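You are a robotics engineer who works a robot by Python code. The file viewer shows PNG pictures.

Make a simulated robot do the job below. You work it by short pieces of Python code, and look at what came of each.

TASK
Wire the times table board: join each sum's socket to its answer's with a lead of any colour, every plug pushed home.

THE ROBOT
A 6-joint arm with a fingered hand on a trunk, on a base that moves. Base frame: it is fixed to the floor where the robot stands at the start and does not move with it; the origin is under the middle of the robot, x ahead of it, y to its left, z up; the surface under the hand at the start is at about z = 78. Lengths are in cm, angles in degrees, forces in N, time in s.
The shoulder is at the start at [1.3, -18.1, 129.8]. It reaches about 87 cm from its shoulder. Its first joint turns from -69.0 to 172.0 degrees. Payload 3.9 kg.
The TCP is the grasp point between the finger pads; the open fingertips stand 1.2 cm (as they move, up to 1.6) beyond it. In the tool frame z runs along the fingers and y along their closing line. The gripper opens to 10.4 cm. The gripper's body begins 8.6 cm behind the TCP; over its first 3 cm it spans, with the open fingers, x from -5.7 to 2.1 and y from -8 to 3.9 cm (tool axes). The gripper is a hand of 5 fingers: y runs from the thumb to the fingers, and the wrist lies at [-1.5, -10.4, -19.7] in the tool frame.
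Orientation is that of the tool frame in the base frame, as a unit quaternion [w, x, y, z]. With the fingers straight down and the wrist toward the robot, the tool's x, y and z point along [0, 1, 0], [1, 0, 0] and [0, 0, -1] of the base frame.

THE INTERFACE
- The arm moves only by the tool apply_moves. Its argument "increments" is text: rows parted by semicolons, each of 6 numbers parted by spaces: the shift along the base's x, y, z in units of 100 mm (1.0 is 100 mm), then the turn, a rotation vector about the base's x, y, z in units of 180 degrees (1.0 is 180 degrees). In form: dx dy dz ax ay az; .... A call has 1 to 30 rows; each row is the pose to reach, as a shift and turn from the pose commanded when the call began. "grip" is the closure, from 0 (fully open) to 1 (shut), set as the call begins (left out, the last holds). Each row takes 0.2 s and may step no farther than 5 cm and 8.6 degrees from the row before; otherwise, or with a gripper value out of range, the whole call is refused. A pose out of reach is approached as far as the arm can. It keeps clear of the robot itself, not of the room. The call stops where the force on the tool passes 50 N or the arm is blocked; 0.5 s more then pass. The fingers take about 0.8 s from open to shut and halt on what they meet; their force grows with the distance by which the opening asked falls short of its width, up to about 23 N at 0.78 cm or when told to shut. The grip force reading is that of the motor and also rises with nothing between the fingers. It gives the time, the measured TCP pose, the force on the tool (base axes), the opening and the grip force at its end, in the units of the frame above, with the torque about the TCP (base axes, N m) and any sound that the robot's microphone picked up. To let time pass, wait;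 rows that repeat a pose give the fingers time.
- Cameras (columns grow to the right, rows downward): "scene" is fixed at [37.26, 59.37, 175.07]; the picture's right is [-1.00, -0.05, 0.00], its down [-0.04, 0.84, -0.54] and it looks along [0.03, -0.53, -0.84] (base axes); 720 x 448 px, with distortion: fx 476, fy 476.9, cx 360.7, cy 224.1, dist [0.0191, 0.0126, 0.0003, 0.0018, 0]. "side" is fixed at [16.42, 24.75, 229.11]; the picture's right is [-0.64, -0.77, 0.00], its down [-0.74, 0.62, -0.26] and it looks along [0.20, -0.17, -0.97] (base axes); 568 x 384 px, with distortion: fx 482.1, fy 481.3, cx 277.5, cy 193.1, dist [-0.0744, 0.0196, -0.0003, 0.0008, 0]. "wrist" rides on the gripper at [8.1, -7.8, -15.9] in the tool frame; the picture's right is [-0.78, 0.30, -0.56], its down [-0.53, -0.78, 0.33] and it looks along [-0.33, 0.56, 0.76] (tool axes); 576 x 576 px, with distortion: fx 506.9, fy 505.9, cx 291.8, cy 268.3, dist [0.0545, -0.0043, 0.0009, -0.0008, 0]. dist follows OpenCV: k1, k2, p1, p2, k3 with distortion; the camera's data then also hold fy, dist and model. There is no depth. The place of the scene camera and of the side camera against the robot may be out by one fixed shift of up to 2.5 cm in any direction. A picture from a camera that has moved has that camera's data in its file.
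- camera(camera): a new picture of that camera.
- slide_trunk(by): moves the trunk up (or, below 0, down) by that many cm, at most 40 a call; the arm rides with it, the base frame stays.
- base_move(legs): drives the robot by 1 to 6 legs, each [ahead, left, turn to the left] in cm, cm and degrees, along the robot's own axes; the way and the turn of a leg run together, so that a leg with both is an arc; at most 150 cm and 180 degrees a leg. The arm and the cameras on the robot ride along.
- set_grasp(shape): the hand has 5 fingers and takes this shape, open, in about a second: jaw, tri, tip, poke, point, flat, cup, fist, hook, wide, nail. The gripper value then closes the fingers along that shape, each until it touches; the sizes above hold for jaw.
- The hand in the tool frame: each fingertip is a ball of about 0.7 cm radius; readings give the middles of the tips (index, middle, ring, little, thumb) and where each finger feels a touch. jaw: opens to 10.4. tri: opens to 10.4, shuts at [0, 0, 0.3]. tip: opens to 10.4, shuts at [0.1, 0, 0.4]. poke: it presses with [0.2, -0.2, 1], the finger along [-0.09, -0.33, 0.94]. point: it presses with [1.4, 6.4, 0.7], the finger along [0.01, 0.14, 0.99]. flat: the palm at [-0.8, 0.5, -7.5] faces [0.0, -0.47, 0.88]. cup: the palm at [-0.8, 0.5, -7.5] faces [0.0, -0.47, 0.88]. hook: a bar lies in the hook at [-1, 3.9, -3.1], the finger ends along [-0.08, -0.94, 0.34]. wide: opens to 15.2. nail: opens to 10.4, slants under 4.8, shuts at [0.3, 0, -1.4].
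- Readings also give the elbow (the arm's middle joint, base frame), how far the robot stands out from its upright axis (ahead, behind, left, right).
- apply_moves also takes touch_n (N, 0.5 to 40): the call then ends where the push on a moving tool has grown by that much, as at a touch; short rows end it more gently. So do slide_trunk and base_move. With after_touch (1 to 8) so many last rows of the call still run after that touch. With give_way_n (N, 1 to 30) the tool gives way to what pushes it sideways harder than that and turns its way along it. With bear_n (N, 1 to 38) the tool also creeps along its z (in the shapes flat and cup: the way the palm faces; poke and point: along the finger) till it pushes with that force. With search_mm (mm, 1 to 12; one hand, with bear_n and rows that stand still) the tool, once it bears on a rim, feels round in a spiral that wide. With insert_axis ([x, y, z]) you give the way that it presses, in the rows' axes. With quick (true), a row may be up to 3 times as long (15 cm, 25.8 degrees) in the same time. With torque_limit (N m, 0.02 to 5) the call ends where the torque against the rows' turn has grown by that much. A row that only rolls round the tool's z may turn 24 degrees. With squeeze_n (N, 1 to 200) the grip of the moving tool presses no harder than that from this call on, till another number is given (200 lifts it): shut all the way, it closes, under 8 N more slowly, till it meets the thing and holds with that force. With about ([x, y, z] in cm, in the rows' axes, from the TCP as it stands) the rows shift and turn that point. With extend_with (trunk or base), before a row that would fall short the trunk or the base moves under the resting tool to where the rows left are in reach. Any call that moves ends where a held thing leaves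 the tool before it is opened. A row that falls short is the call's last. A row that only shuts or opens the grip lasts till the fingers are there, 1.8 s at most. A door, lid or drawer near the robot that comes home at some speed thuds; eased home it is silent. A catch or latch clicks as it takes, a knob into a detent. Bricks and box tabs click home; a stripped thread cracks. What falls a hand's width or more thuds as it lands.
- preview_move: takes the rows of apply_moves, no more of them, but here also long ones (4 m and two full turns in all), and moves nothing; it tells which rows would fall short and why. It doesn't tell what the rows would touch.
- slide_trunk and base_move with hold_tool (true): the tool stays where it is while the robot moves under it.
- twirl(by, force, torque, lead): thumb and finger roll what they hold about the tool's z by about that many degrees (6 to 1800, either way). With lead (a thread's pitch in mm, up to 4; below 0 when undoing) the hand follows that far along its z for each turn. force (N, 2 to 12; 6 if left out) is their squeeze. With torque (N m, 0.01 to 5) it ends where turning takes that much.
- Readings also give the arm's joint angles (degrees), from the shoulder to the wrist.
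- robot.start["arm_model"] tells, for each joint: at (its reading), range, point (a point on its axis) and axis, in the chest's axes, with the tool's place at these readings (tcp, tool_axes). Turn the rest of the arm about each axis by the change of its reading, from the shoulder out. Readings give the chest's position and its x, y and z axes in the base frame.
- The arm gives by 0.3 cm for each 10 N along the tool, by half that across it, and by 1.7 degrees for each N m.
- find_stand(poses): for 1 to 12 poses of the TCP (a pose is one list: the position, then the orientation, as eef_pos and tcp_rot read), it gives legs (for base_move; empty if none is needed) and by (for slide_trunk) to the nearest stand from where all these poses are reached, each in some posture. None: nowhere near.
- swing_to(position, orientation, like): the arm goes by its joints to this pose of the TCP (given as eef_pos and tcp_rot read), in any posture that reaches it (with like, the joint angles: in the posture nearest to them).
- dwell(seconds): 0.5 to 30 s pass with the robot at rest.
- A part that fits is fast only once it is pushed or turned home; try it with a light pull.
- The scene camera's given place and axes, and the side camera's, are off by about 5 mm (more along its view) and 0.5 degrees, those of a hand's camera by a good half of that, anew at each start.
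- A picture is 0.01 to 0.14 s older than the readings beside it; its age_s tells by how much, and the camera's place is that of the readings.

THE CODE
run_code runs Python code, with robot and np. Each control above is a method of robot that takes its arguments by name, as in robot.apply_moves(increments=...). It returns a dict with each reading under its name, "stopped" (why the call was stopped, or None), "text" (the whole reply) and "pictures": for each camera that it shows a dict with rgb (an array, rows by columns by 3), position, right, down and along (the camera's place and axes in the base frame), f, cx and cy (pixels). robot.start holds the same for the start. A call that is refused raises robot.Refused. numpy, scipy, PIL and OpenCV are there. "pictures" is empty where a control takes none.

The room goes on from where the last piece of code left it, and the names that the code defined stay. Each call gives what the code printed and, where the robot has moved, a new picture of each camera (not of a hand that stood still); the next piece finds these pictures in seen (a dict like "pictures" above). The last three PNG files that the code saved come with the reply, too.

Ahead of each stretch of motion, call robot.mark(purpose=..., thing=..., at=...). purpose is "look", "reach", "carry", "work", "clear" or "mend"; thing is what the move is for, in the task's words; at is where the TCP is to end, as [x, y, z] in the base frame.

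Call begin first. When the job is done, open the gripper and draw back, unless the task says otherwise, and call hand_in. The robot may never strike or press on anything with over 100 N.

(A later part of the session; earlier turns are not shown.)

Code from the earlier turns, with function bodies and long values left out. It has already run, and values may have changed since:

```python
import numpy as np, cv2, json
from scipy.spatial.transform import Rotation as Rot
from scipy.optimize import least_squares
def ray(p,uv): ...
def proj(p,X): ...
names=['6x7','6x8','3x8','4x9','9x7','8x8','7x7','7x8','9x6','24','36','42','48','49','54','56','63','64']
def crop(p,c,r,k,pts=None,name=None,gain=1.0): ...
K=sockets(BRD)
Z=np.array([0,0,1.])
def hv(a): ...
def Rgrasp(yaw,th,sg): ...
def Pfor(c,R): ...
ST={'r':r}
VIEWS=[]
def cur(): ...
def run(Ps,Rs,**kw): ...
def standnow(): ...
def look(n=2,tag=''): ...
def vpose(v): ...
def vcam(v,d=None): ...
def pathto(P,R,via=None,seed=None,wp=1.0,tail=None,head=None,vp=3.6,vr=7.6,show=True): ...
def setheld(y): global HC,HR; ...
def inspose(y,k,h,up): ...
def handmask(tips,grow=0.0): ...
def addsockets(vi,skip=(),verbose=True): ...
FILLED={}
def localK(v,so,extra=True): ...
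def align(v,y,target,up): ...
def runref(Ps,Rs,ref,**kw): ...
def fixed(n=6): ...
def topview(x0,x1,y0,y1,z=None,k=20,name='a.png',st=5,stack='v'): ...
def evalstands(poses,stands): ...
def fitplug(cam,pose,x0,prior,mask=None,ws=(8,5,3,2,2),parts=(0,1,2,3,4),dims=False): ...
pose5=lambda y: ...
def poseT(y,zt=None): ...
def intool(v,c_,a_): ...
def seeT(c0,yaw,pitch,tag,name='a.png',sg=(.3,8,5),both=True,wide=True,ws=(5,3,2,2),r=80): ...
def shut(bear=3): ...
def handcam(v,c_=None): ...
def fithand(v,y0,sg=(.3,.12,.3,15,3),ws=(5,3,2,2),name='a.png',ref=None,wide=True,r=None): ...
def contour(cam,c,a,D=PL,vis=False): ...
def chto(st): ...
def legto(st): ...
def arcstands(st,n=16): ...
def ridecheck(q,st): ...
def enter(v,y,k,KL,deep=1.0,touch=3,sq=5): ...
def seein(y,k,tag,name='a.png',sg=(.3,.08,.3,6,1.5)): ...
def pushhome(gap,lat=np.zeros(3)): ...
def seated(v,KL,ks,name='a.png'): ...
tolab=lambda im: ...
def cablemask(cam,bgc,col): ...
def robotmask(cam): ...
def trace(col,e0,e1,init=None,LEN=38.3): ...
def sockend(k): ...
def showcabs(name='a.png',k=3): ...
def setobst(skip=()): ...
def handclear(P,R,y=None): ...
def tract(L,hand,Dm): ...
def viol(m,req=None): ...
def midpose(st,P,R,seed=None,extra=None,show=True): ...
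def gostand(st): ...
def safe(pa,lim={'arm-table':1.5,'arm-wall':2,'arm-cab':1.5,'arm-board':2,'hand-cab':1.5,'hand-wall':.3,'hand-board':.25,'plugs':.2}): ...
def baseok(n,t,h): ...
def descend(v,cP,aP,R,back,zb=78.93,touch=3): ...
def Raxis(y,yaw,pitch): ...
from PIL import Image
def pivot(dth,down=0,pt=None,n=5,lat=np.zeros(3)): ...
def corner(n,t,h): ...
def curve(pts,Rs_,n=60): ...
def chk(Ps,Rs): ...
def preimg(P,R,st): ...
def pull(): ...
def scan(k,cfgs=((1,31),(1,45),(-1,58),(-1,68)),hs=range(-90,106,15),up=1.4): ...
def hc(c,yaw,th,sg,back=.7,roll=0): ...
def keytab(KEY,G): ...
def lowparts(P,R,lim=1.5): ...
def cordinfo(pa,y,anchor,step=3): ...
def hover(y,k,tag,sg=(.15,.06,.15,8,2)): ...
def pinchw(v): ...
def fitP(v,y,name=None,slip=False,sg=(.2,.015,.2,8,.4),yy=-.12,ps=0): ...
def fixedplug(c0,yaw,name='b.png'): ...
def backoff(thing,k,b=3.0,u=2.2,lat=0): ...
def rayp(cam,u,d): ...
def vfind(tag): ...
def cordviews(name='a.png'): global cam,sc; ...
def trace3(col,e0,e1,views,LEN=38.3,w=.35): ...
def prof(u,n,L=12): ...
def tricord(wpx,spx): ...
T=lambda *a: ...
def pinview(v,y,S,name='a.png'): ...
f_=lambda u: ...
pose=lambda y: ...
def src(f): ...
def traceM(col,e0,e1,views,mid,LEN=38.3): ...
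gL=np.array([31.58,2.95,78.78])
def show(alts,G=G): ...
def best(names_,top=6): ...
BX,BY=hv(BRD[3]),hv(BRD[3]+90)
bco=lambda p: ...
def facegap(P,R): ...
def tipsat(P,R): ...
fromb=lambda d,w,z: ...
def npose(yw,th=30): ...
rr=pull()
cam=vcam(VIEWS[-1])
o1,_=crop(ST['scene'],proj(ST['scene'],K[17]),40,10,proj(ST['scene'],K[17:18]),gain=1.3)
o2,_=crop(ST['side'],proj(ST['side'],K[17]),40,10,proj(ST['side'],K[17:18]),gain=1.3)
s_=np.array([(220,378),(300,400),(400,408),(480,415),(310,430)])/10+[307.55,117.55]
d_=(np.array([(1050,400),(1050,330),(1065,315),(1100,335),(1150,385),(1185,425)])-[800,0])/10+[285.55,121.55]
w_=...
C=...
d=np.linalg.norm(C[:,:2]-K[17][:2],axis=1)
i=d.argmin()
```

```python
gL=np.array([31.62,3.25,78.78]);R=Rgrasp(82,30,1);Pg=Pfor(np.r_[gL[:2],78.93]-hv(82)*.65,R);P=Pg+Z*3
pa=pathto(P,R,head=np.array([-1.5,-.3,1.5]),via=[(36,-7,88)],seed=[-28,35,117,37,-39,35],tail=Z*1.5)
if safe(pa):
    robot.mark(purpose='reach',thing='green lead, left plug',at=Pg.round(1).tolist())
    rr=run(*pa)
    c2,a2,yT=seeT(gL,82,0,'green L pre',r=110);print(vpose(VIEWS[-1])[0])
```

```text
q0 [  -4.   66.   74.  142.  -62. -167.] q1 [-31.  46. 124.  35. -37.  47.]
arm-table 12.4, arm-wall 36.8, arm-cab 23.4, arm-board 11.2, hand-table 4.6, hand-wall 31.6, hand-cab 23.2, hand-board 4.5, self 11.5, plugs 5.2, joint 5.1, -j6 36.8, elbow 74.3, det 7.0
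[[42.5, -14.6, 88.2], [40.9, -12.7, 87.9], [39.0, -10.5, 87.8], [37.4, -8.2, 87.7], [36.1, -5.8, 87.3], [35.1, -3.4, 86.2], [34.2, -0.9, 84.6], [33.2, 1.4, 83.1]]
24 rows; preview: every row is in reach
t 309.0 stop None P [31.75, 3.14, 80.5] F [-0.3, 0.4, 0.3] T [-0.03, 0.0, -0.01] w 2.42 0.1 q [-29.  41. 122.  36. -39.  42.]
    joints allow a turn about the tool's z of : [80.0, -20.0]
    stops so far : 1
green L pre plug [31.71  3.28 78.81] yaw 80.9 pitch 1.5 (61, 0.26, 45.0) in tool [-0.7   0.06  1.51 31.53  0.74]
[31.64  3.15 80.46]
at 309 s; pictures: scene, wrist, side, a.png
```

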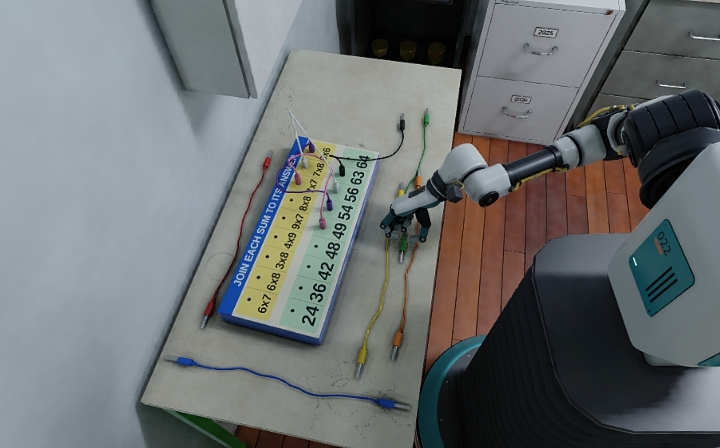

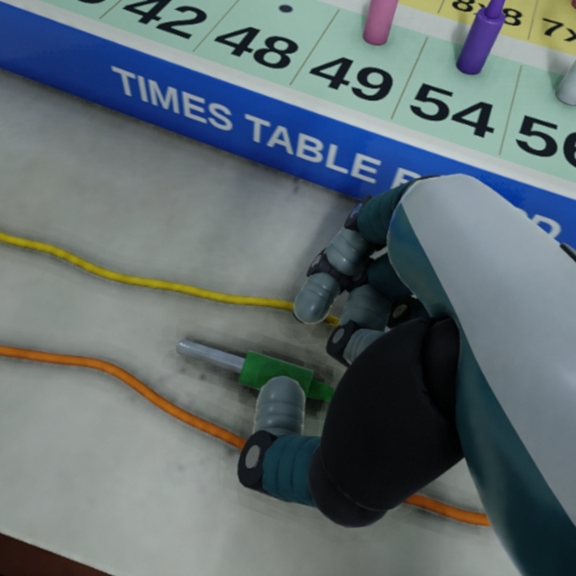

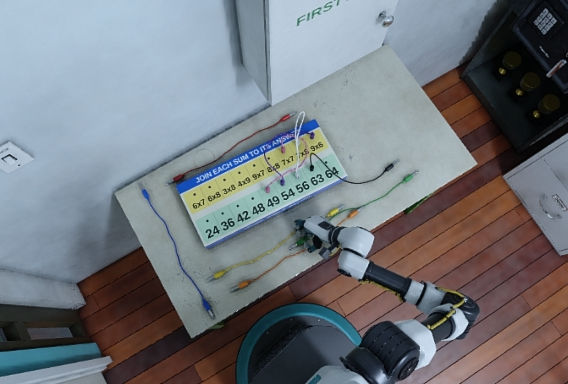

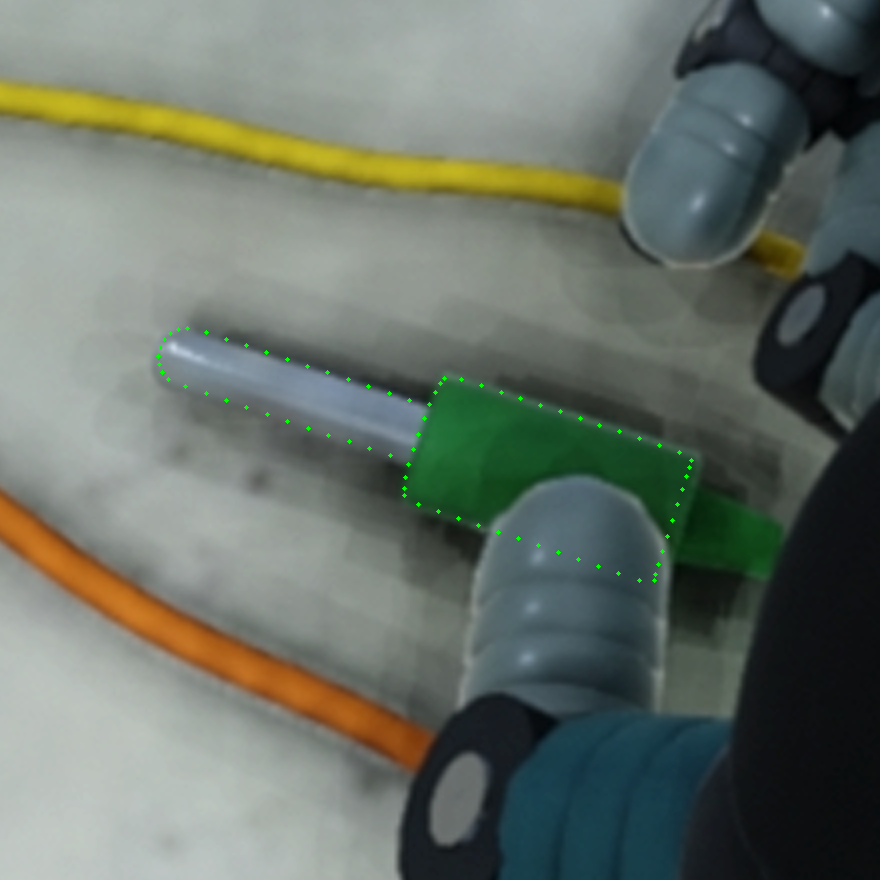

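```python
R=Rgrasp(yT[2],30,1)
rr=descend(VIEWS[-1],c2,a2,R,.65)
if not rr['stopped']:
    rr=shut()
    v=look(2,'green L held');y0=intool(v,c2,a2);t_=rr['touch'];print(y0,t_)
    yh0=fitP(v,y0,name='a.png',sg=(.15,.02,.15,2,1.5),yy=(t_[0][1]+t_[4][1])/2,ps=y0[4]*.5);setheld(yh0)
    setobst()
    for h in(-5,0,5,10):
        Pi,Ri=inspose(yh0,17,h,1.0);print(h,handclear(Pi-Z*4,Ri).round(1),evalstands([(Pi,Ri),(Pi-Z*4,Ri)],np.array([standnow()]))[0].ravel().round(1))
```

```text
clear [ 0.13 39.56  4.74 11.91 13.55]
t 311.4 stop None P [32.01, 3.18, 77.58] F [0.1, 0.1, 0.1] T [0.01, -0.05, 0.01] w 2.42 0.0 q [-27.  36. 118.  37. -39.  35.]
    joints allow a turn about the tool's z of : [90.0, -140.0]
    stops so far : 1
target [31.79  3.16 77.6 ] tips [[33.76, 2.43, 78.85], [29.88, 2.95, 78.98]]
t 313.5 stop None P [31.93, 3.11, 77.55] F [-0.2, -0.4, 1.9] T [-0.01, 0.02, -0.02] w 0.85 5.7 q [-27.  36. 118.  37. -39.  35.]
    mean force : [-0.31, -0.15, 3.11]
    touch : [[0.28, 0.61, -1.33], None, None, None, [0.28, -0.83, -1.29]]
    joints allow a turn about the tool's z of : [90.0, -140.0]
    stops so far : 1
[0.41, 0.97, -1.46] [0.33, -1.26, -1.5] [[32.82933724547808, 2.591836397946724, 79.02081576018313], [30.611749454729825, 2.843086964217676, 79.01200989436609]]
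[ 0.85 -0.04 -1.03 31.49  0.31] [[0.28, 0.61, -1.33], None, None, None, [0.28, -0.83, -1.29]]
in hand [ 0.76 -0.11 -1.03 32.16  0.08] (61, 0.51, 36.7) tip [ 4.44 -0.1   1.29]
-5 [ 6.4 27.7  1.4  0.4  0.8] [1.9 2.4]
0 [ 6.4 27.6  1.4  0.6  0.7] [2.4 2.8]
5 [ 6.4 27.4  1.4  0.8  0.6] [2.8 2.7]
10 [ 6.4 27.   1.4  1.1  0.5] [3.  2.1]
at 314 s; pictures: scene, wrist, side, a.png
```

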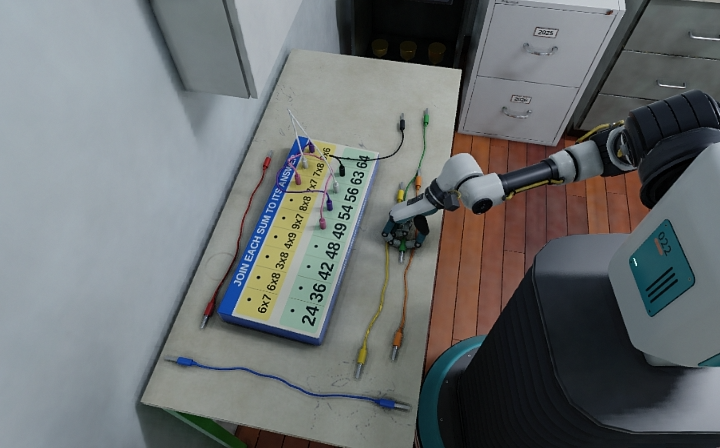

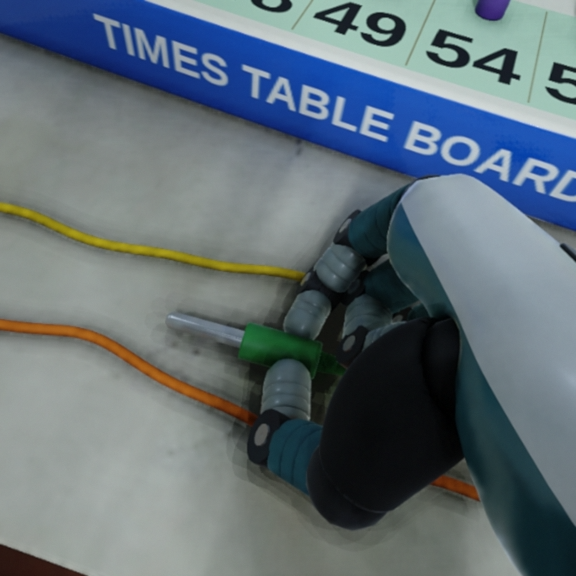

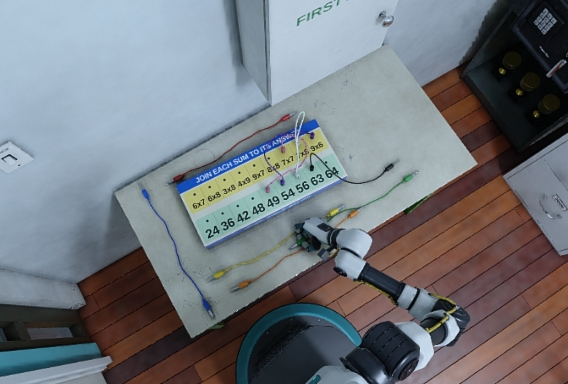

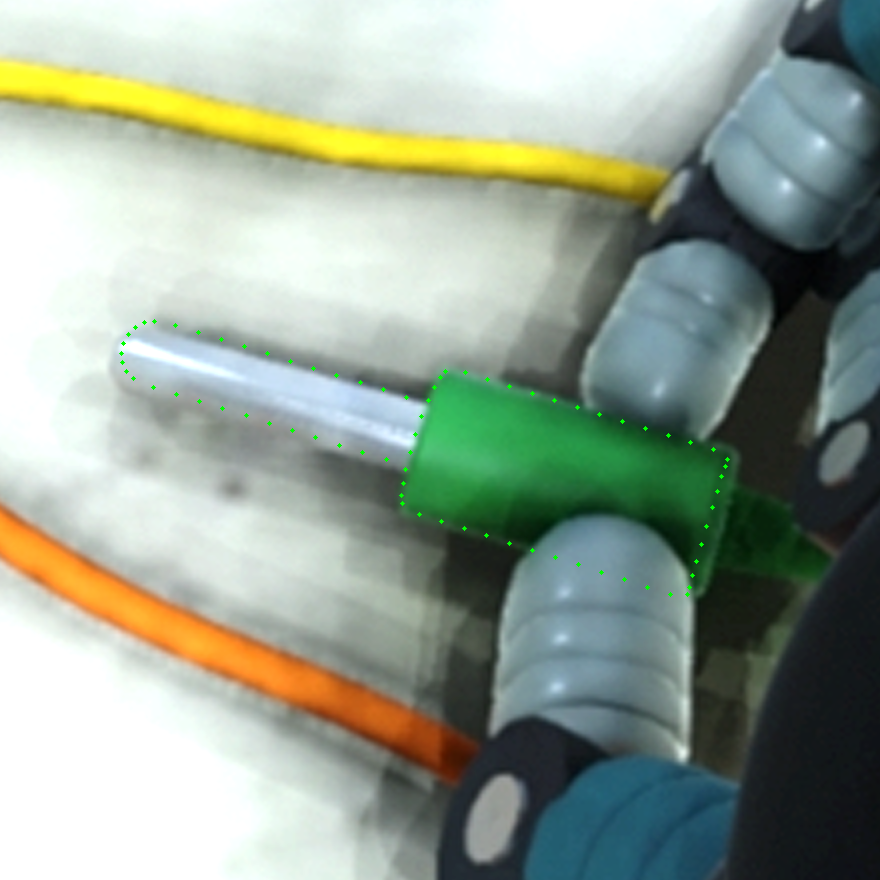

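```python
Pi,Ri=inspose(yh0,17,8,1.2)
pa=pathto(Pi,Ri,seed=[12,54,58,121,-67,-160],head=Z*2.2,tail=Z*2.0-BY*.8,via=[(33,-6,86),(39,-18,91.5)])
ok=safe(pa);cordinfo(pa,yh0,np.array([25,-37,78.5]),3)
if ok:
    robot.mark(purpose='carry',thing='green plug to the 64 socket',at=Pi.round(1).tolist())
    rr=run(*pa)
    v=look(3,'green hover');yh=fitP(v,yh0,name='b.png',slip=True,yy=-.11,ps=0)
    so=addsockets(len(VIEWS)-1);KL=K
    if so:KL,e,res=localK(v,so);print('corr',e,'res',np.abs(res).max())
    pinview(v,yh,KL[17])
```

```text
q0 [-29.  40. 121.  36. -38.  41.] q1 [  11.   63.   66.  125.  -68. -151.]
arm-table 10.7, arm-wall 33.3, arm-cab 20.1, arm-board 14.4, hand-table 2.2, hand-wall 27.2, hand-cab 18.9, hand-board 3.2, self 10.0, plugs 3.5, joint 20.6, -j6 37.9, elbow 66.2, det 7.0
[[31.9, 3.1, 79.8], [32.9, 0.2, 81.5], [33.4, -3.2, 83.8], [34.1, -7.2, 86.1], [35.3, -11.3, 88.3], [37.2, -15.1, 90.1], [39.6, -18.0, 91.1], [42.9, -19.3, 91.1]]
24 rows; preview: every row is in reach
[31.9  3.1 78.8] exit [-0.15 -0.99  0.04] d 41 anchor in tool [-0.87 -0.02 -0.49] [ 1.3 39.4  4.6 11.6 13.2]
[32.8  0.7 81.1] exit [ 0.12 -0.98  0.18] d 39 anchor in tool [-0.91 -0.31 -0.28] [ 3.7 38.   3.4 10.  11.1]
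[33.4 -3.1 83.6] exit [ 0.44 -0.84  0.33] d 35 anchor in tool [-0.78 -0.63  0.01] [ 6.1 36.6  4.2  9.3  9.9]
[34.3 -8.2 86.6] exit [ 0.68 -0.59  0.43] d 31 anchor in tool [-0.45 -0.84  0.29] [ 9.1 34.4  5.5  8.4  8.3]
[ 36.4 -13.7  89.5] exit [ 0.75 -0.32  0.58] d 28 anchor in tool [ 0.04 -0.91  0.42] [12.  32.8  7.3  8.6  7.8]
[ 39.2 -17.7  91. ] exit [ 0.62 -0.14  0.77] d 27 anchor in tool [ 0.52 -0.81  0.28] [13.5 31.4  8.4  8.7  8.3]
[ 42.7 -19.2  91.1] exit [ 0.35 -0.05  0.94] d 28 anchor in tool [ 0.77 -0.64 -0.07] [13.2 29.9  8.2  7.2  6.5]
[ 46.4 -19.4  90.8] exit [ 0.02 -0.    1.  ] d 30 anchor in tool [ 0.76 -0.48 -0.43] [12.7 27.4  7.6  5.1  3.9]
t 319.5 stop None P [46.87, -18.55, 88.57] F [-0.6, -0.7, -0.6] T [0.02, -0.03, -0.04] w 0.77 5.4 q [   9.   61.   68.  124.  -66. -151.]
    touch : [[0.27, 0.51, -1.03], None, None, None, [0.21, -0.85, -1.28]]
    joints allow a turn about the tool's z of : [50.0, -70.0]
    stops so far : 1
in hand [ 0.71 -0.11 -0.94 29.99 -0.09] (60, 0.49, 41.5) tip [ 4.48 -0.12  1.23]
socket px off {}
tip-S [-0.13  0.05  1.06] [-0.04 -0.   -1.  ]
at 319 s; pictures: scene, wrist, side, b.png, a.png
```

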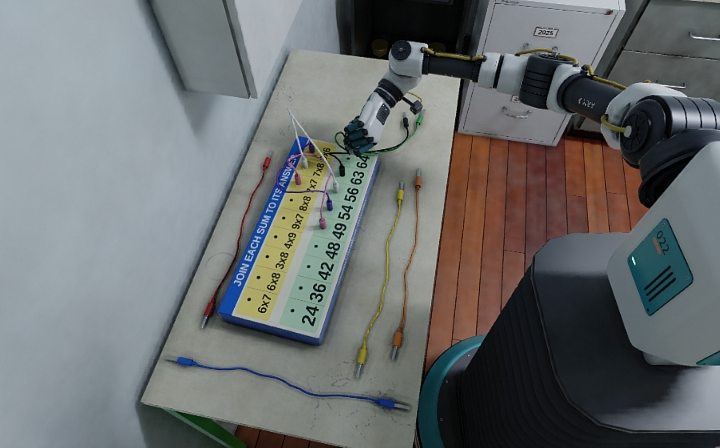

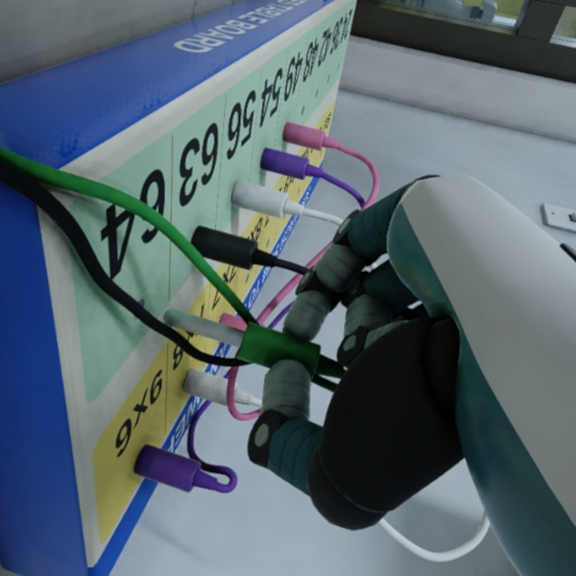

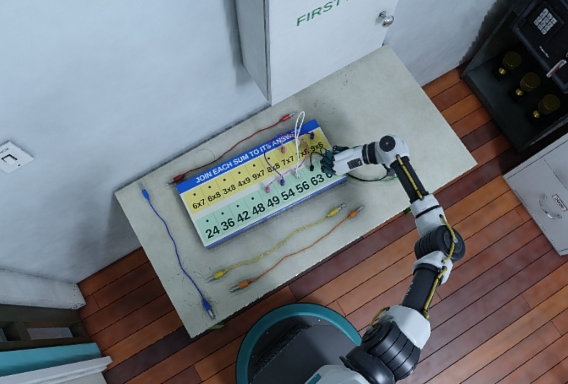

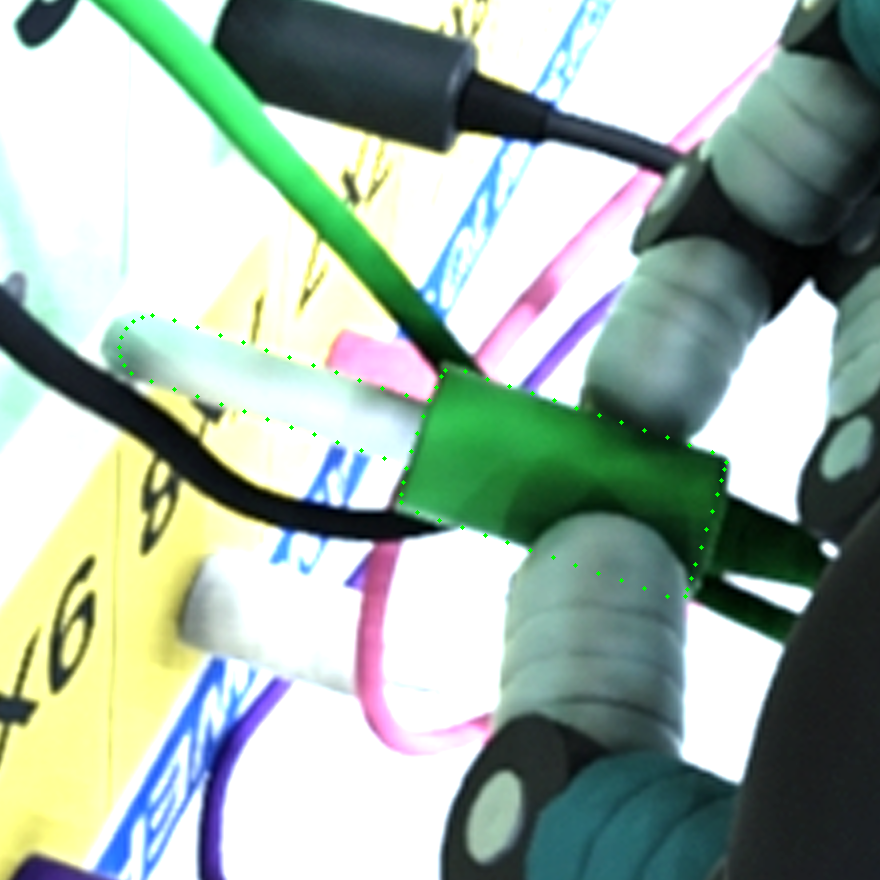

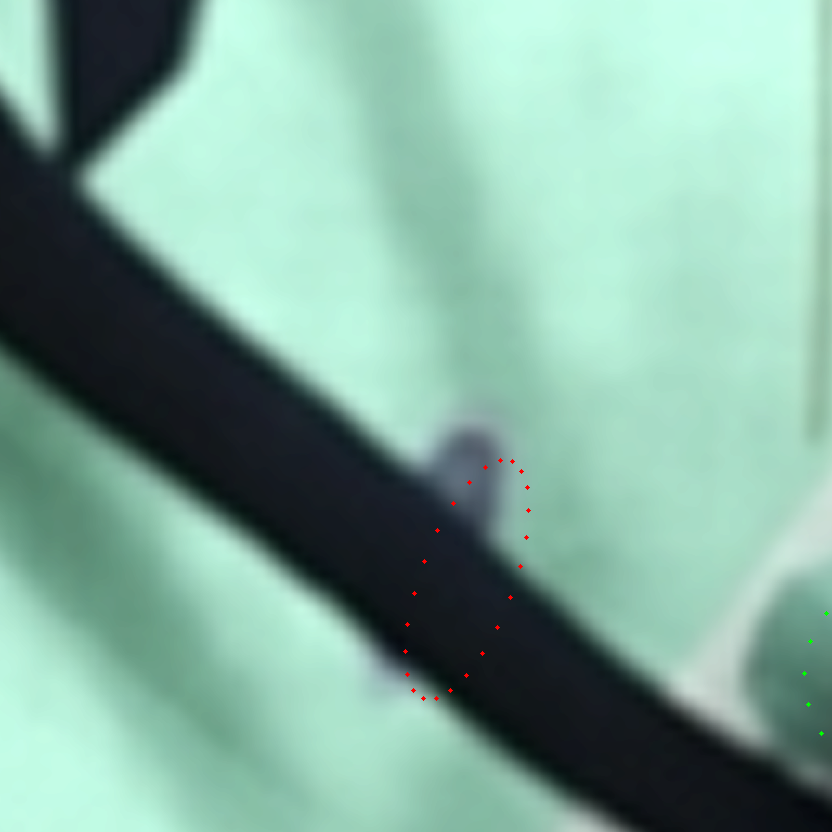

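```python
fixed(8);cam=vcam(v)
o1,_=crop(ST['scene'],proj(ST['scene'],K[17]),30,14,proj(ST['scene'],K[17:18]),gain=1.5);o2,_=crop(ST['side'],proj(ST['side'],K[17]),30,14,proj(ST['side'],K[17:18]),gain=1.5)
Image.fromarray(np.hstack([o1,o2])).save('a.png')
crop(cam,np.array([150,290.]),150,3,proj(cam,K[17:18]),name='b.png',gain=1.5)
print(cam['position'])
```

```text
[ 29.65 -28.88  90.33]
at 319 s; pictures: a.png, b.png
```

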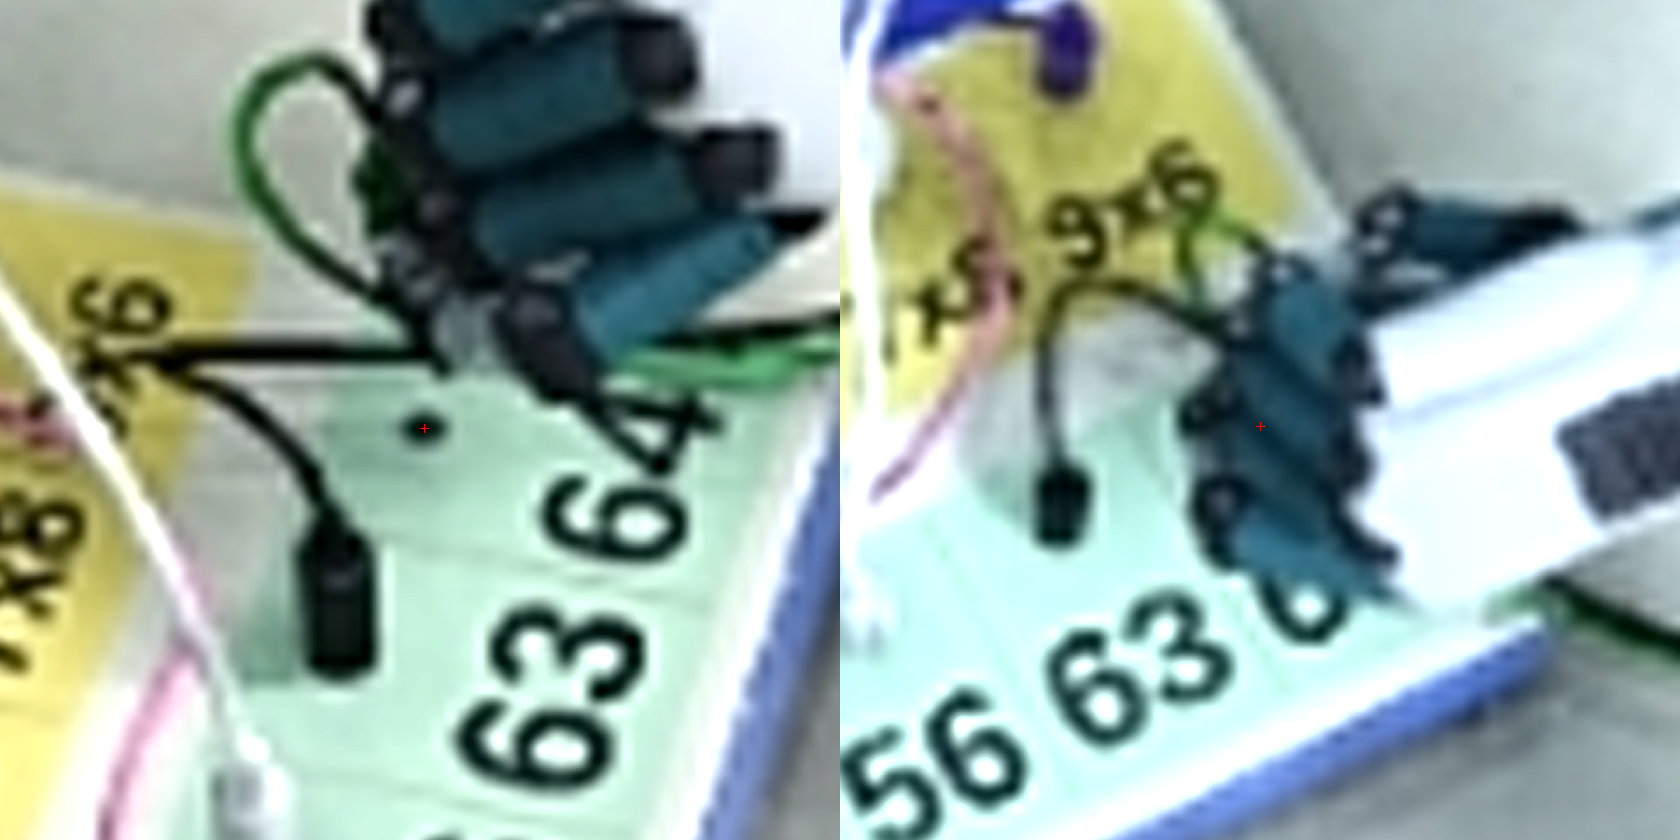

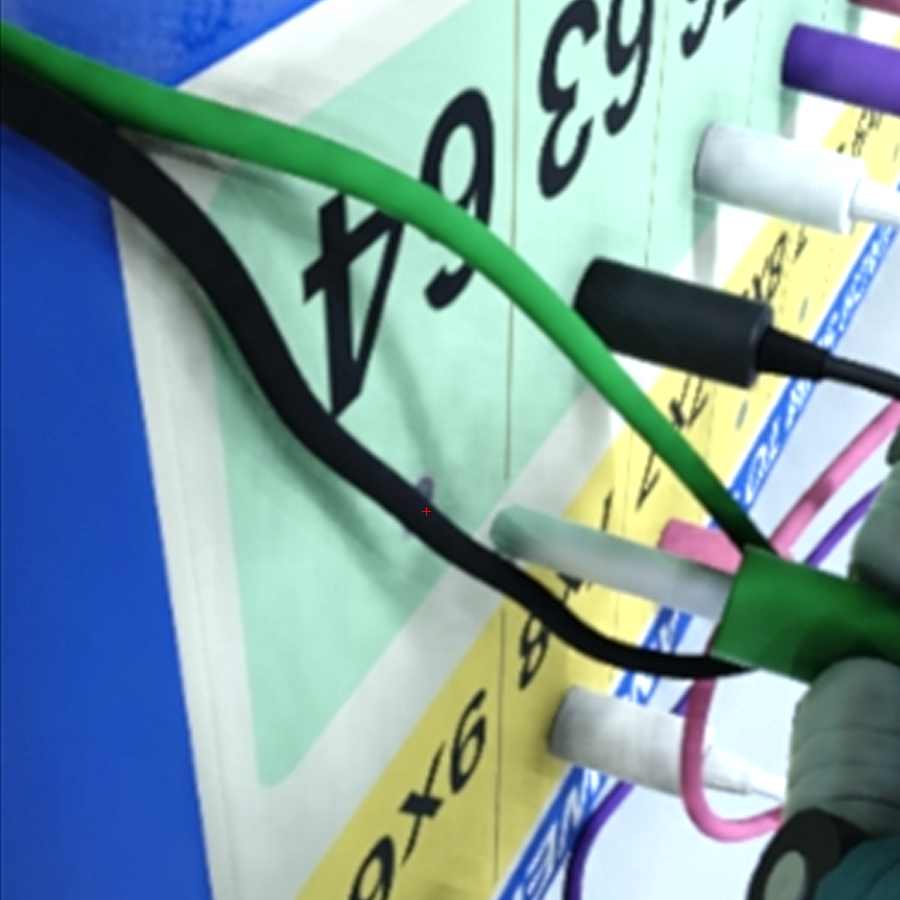

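```python
so_=np.round(proj(ST['scene'],K[17]))-30-.46;do_=np.round(proj(ST['side'],K[17]))-30-.46
s_=np.array([(300,460),(240,400),(150,358),(250,352),(350,352),(420,354),(690,336),(800,325)])/14+so_
d_=(np.array([(1048,400),(1050,320),(1085,290),(1150,297),(1215,330)])-[840,0])/14+do_
w_=np.array([(10,95),(110,160),(200,245),(260,350),(320,440),(400,500),(490,570),(560,625),(620,657),(700,667)])/3+[-.33,139.67]
C=traceM('black',sockend(16),(np.array([32.0,-34.7,78.7]),hv(73)),[(ST['scene'],s_),(ST['side'],d_),(cam,w_)],[(49,-15,89),(49.5,-18,86),(45,-19.5,84.3),(38.5,-21,83.6),(35,-24,80)])
print((C[:26:1]-K[17]).round(1).tolist())
def wcord(cam,px,cam2,px2):
    # points of one view lifted onto the surface of rays of the other view's polyline
    out=[];px2=np.array(px2,float);t=np.linspace(0,len(px2)-1,400);q=np.c_[np.interp(t,range(len(px2)),px2[:,0]),np.interp(t,range(len(px2)),px2[:,1])]
    for u in px:
        X=cam['position']+np.outer(np.linspace(6,32,520),ray(cam,np.array(u,float))/np.linalg.norm(ray(cam,np.array(u,float))))
        d=np.linalg.norm(proj(cam2,X)[:,None]-q,axis=-1).min(1);i=d.argmin();out.append(np.r_[X[i],d[i]])
    return np.array(out)
g=wcord(cam,np.array([(250,135),(400,195),(500,270),(580,350),(660,440),(720,510),(760,550)])/3+[-.33,139.67],ST['scene'],np.array([(240,150),(270,220),(330,280),(400,315),(640,360),(760,365),(840,350)])/14+so_)
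print((g-np.r_[K[17],0]).round(1))
```

```text
cost 4.347567818022011
[[1.1, 5.1, 2.7], [1.2, 5.1, 3.6], [1.5, 5.1, 4.4], [1.8, 5.0, 5.2], [2.2, 4.9, 5.8], [2.7, 4.6, 6.1], [3.2, 4.3, 6.2], [3.6, 3.8, 5.9], [4.0, 3.3, 5.4], [4.2, 2.7, 4.8], [4.3, 2.1, 4.1], [4.1, 1.5, 3.4], [3.7, 1.0, 2.9], [3.1, 0.6, 2.5], [2.4, 0.2, 2.1], [1.5, -0.1, 1.8], [0.7, -0.5, 1.5], [-0.2, -0.7, 1.3], [-1.1, -1.0, 1.0], [-1.9, -1.3, 0.8], [-2.7, -1.5, 0.6], [-3.5, -1.7, 0.4], [-4.4, -2.0, 0.3], [-5.2, -2.2, 0.2], [-6.1, -2.4, 0.2], [-7.0, -2.6, 0.2]]
[[-7.4 -1.8  0.3  0.2]
 [-6.3 -0.9  1.   0.1]
 [-5.1 -0.3  1.6  0. ]
 [-3.7  0.1  2.2  0.1]
 [-2.2  0.5  2.9  0.1]
 [-0.8  0.7  3.6  0. ]
 [ 0.1  1.   4.1  0.1]]
at 319 s; pictures: none, as the robot has not moved
```

```python
def localK2(v,so={},plugs=None):
    cam=vcam(v);mk=handmask(v['tips'],.1);X=[K[k] for k in so];uv=[so[k] for k in so];wt=[1]*len(so)
    for k in (FILLED if plugs is None else plugs):
        c0=K[k]+Z*1.35;u=proj(cam,c0)
        if not((u>25).all() and (u<550).all()) or (c0-cam['position'])@cam['along']<5 or (mk[0]|mk[1])[int(u[1]),int(u[0])]:continue
        r_=c0-cam['position'];r_/=np.linalg.norm(r_);e1=np.cross(r_,Z);e1/=np.linalg.norm(e1);e2=np.cross(e1,r_)
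        pose=lambda y:(c0+e1*y[0]+e2*y[1],-Z)
        y,qq=fitplug(cam,pose,[0,0],lambda y:np.array(y)/.3,mk[0]|mk[1],(5,3,2,2),parts=(0,2,3))
        if qq[2]>20 and qq[1]<.6:X.append(c0);uv.append(proj(cam,pose(y)[0]));wt.append(1);print(names[k],(uv[-1]-u).round(1),qq,end='; ')
    if not X:return K
    X=np.array(X);uv=np.array(uv);o=cam['position'];T=lambda e,X:(X-o)@Rot.from_rotvec(np.radians(e[3:])).as_matrix().T+o+e[:3]
    f=least_squares(lambda e:np.r_[(proj(cam,T(e,X))-uv).ravel()/.45,e[:3]/.09,e[3:]/.12],np.zeros(6),loss='soft_l1',f_scale=2)
    print('\ncorr',f.x.round(2),'res',(proj(cam,T(f.x,X))-uv).round(1).tolist());return T(f.x,K)
KL=localK2(v,{17:proj(cam,K[17])+[-2.7,-1.9]});print(KL[17]-K[17])
yf=fithand(v,yh,sg=(.2,.15,.2,8,3),name=None)
pinview(v,yh,KL[17])
```

```text
9x6 [-1.9 -0.6] (41, 0.48, 30.2); 54 [-0.7 -2.1] (41, 0.26, 35.9); 49 [-1.  -2.1] (41, 0.22, 38.3); 56 [-1.2 -2.6] (38, 0.45, 27.0); 7x8 [-1.6 -1.8] (39, 0.26, 27.2); 63 [-1.  -2.6] (37, 0.26, 29.5); 
corr [-0.16 -0.06 -0.02 -0.03  0.08  0.05] res [[0.2, -0.3], [0.0, -0.4], [-0.2, -0.1], [0.2, -0.1], [0.0, 0.3], [0.2, 0.5], [-0.5, 0.3]]
[-0.17 -0.05 -0.05]
in hand [ 0.78 -0.15 -0.99 24.05 -3.13] (67, 0.49, 47.3) tip [ 4.75 -0.39  0.78] pinch [ 0.36 -0.21 -1.5 ]
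tip-S [0.05 0.1  1.11] [-0.04 -0.   -1.  ]
at 319 s; pictures: a.png
```

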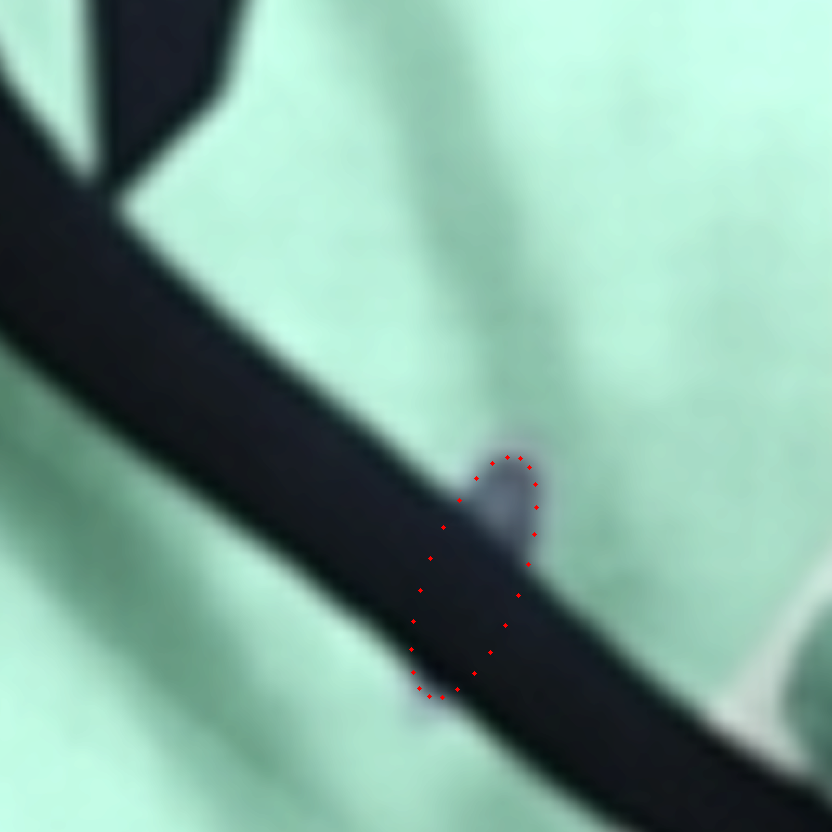

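```python
yh=fitP(v,yh,yy=-.13,ps=-.8);setheld(yh)
rr=enter(v,yh,17,KL,deep=1.2)
v=look(3,'green in');y3=fitP(v,yh,slip=True,yy=-.13,ps=-.8);KL=localK2(v);pinview(v,y3,KL[17])
crop(vcam(v),np.array([190,310.]),110,4,None,name='b.png',gain=1.6);None
```

```text
in hand [ 0.74 -0.13 -0.96 28.11 -0.94] (62, 0.51, 41.5) tip [ 4.57 -0.2   1.09]
t 321.9 stop stopped in row 10: the force on the tool changed by as much as was asked; the commanded pose now lies on the row's line, as far along as the tool got P [46.42, -18.64, 87.38] F [-0.5, -0.5, -0.3] T [0.02, 0.0, -0.02] w 0.77 4.9 q [   9.   59.   64.  128.  -67. -159.]
    touch : [[0.2, 0.48, -1.11], None, None, None, [0.27, -0.74, -1.32]]
    joints allow a turn about the tool's z of : [50.0, -70.0]
    stops so far : 1
    stopped in row 10 : the force on the tool changed by as much as was asked; the commanded pose now lies on the row's line, as far along as the tool got
below touch pose [ 0.04 -0.01  0.24]
in hand [ 0.68 -0.13 -0.96 26.94 -0.78] (63, 0.48, 41.1) tip [ 4.56 -0.19  1.01]
9x6 [-0.1 -0.3] (41, 0.48, 30.7); 54 [ 0.1 -0.3] (41, 0.47, 32.8); 49 [-0.2 -0.2] (41, 0.24, 37.7); 56 [-0.1 -0.7] (41, 0.27, 29.8); 7x8 [-0.3 -0.7] (38, 0.28, 28.0); 63 [ 0.3 -0.9] (38, 0.25, 30.7); 
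corr [-0.04  0.03  0.01 -0.01  0.04 -0.05] res [[-0.0, -0.2], [-0.1, -0.2], [0.2, -0.2], [0.1, 0.2], [0.2, 0.2], [-0.3, 0.2]]
tip-S [-0.09 -0.08 -0.12] [-0.02  0.   -1.  ]
at 322 s; pictures: scene, wrist, side, a.png, b.png
```

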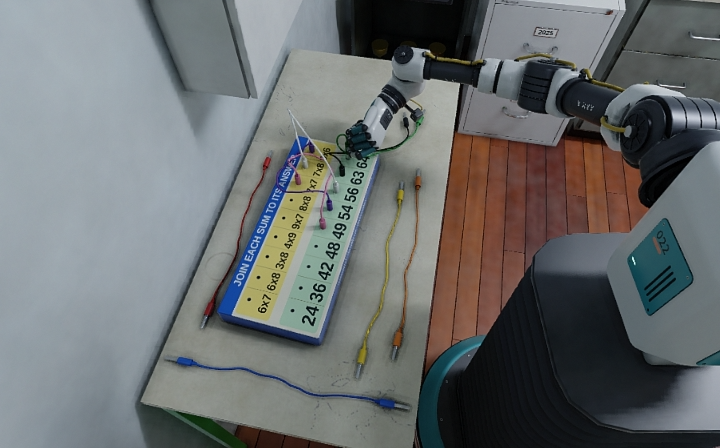

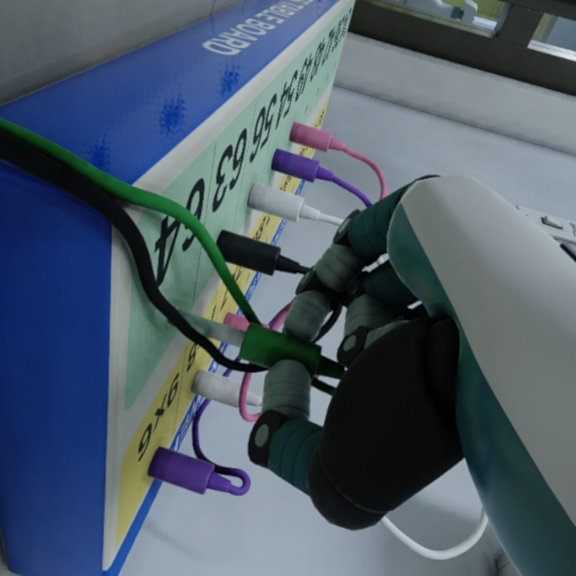

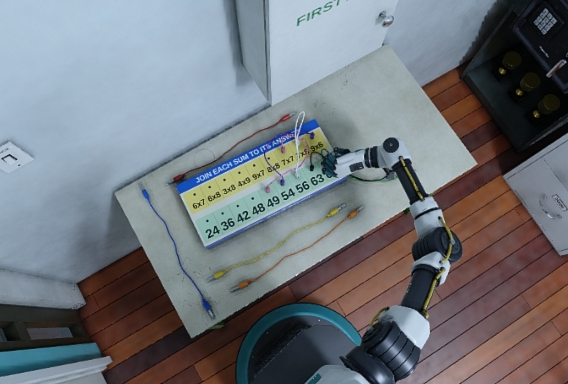

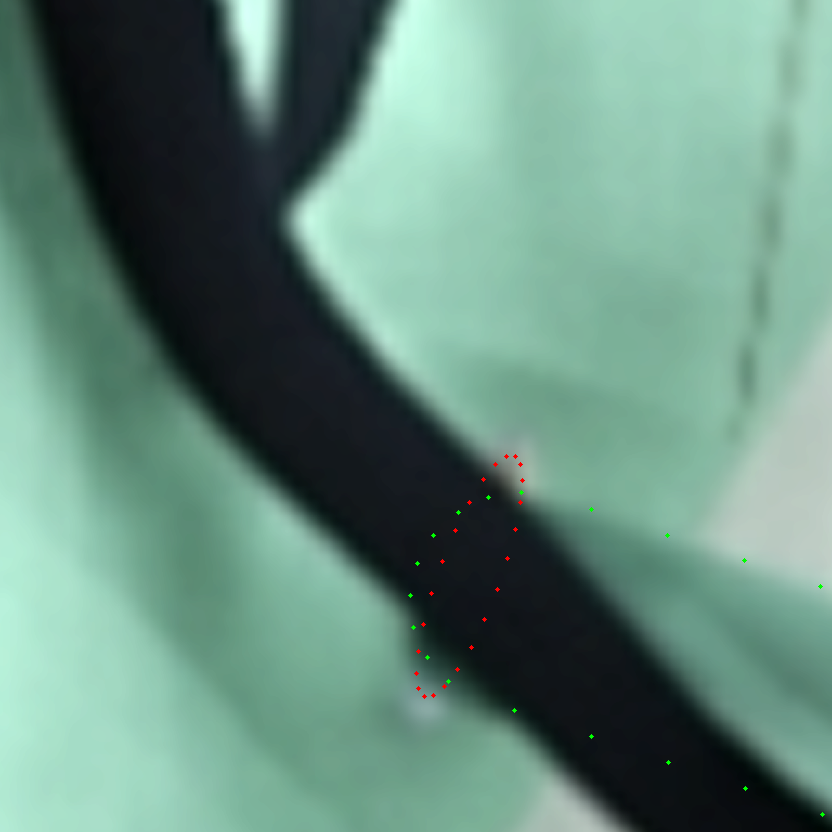

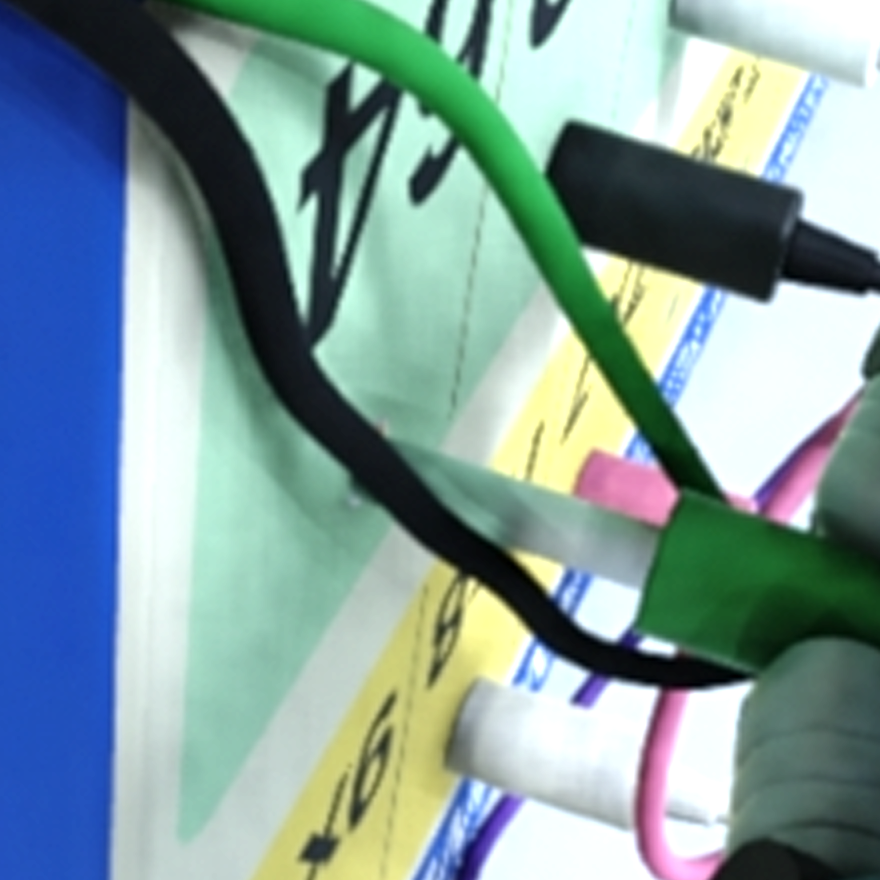

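```python
ref=vpose(v);P,R,_=align(v,y3,KL[17]+[.04,.035,0],0);print(P-ref[0])
Ps=np.array([P+Z*h for h in(.02,-.06,-.18,-.32,-.46,-.6,-.75,-.9,-1.05,-1.2)]);Rs=np.array([R]*len(Ps))
robot.mark(purpose='work',thing='green plug into the 64 socket',at=(P-Z*3).round(1).tolist())
rr=runref(Ps,Rs,ref,touch_n=3.5)
v=look(3,'green in2');y3=fitP(v,y3,slip=True,yy=-.13,ps=-.8);KL=localK2(v);pinview(v,y3,KL[17])
crop(vcam(v),np.array([190,310.]),110,4,None,name='b.png',gain=1.6);None
```

```text
[0.04 0.12 0.14]
t 324.2 stop None P [46.59, -18.55, 86.41] F [0.6, 0.2, 2.3] T [0.02, 0.0, -0.04] w 0.77 5.3 q [  10.   58.   62.  128.  -67. -162.]
    touch : [[0.15, 0.54, -1.08], None, None, None, [0.19, -0.76, -1.38]]
    joints allow a turn about the tool's z of : [50.0, -70.0]
    stops so far : 1
in hand [ 0.64 -0.13 -0.99 26.67 -0.66] (64, 0.75, 35.1) tip [ 4.53 -0.18  0.96]
9x6 [1.7 1. ] (46, 0.54, 29.7); 54 [1.5 0.4] (46, 0.48, 36.0); 49 [1.  0.4] (46, 0.01, 38.4); 56 [1.2 0.2] (38, 0.28, 27.3); 7x8 [1.  0.3] (42, 0.26, 31.8); 63 [2.1 0.4] (42, 0.48, 30.0); 
corr [-0.03 -0.    0.08  0.   -0.   -0.03] res [[-0.2, -0.3], [-0.2, -0.1], [0.1, -0.1], [0.3, 0.1], [0.4, 0.3], [-0.4, 0.1]]
tip-S [-0.05  0.02 -1.04] [-0. -0. -1.]
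at 324 s; pictures: scene, wrist, side, a.png, b.png
```

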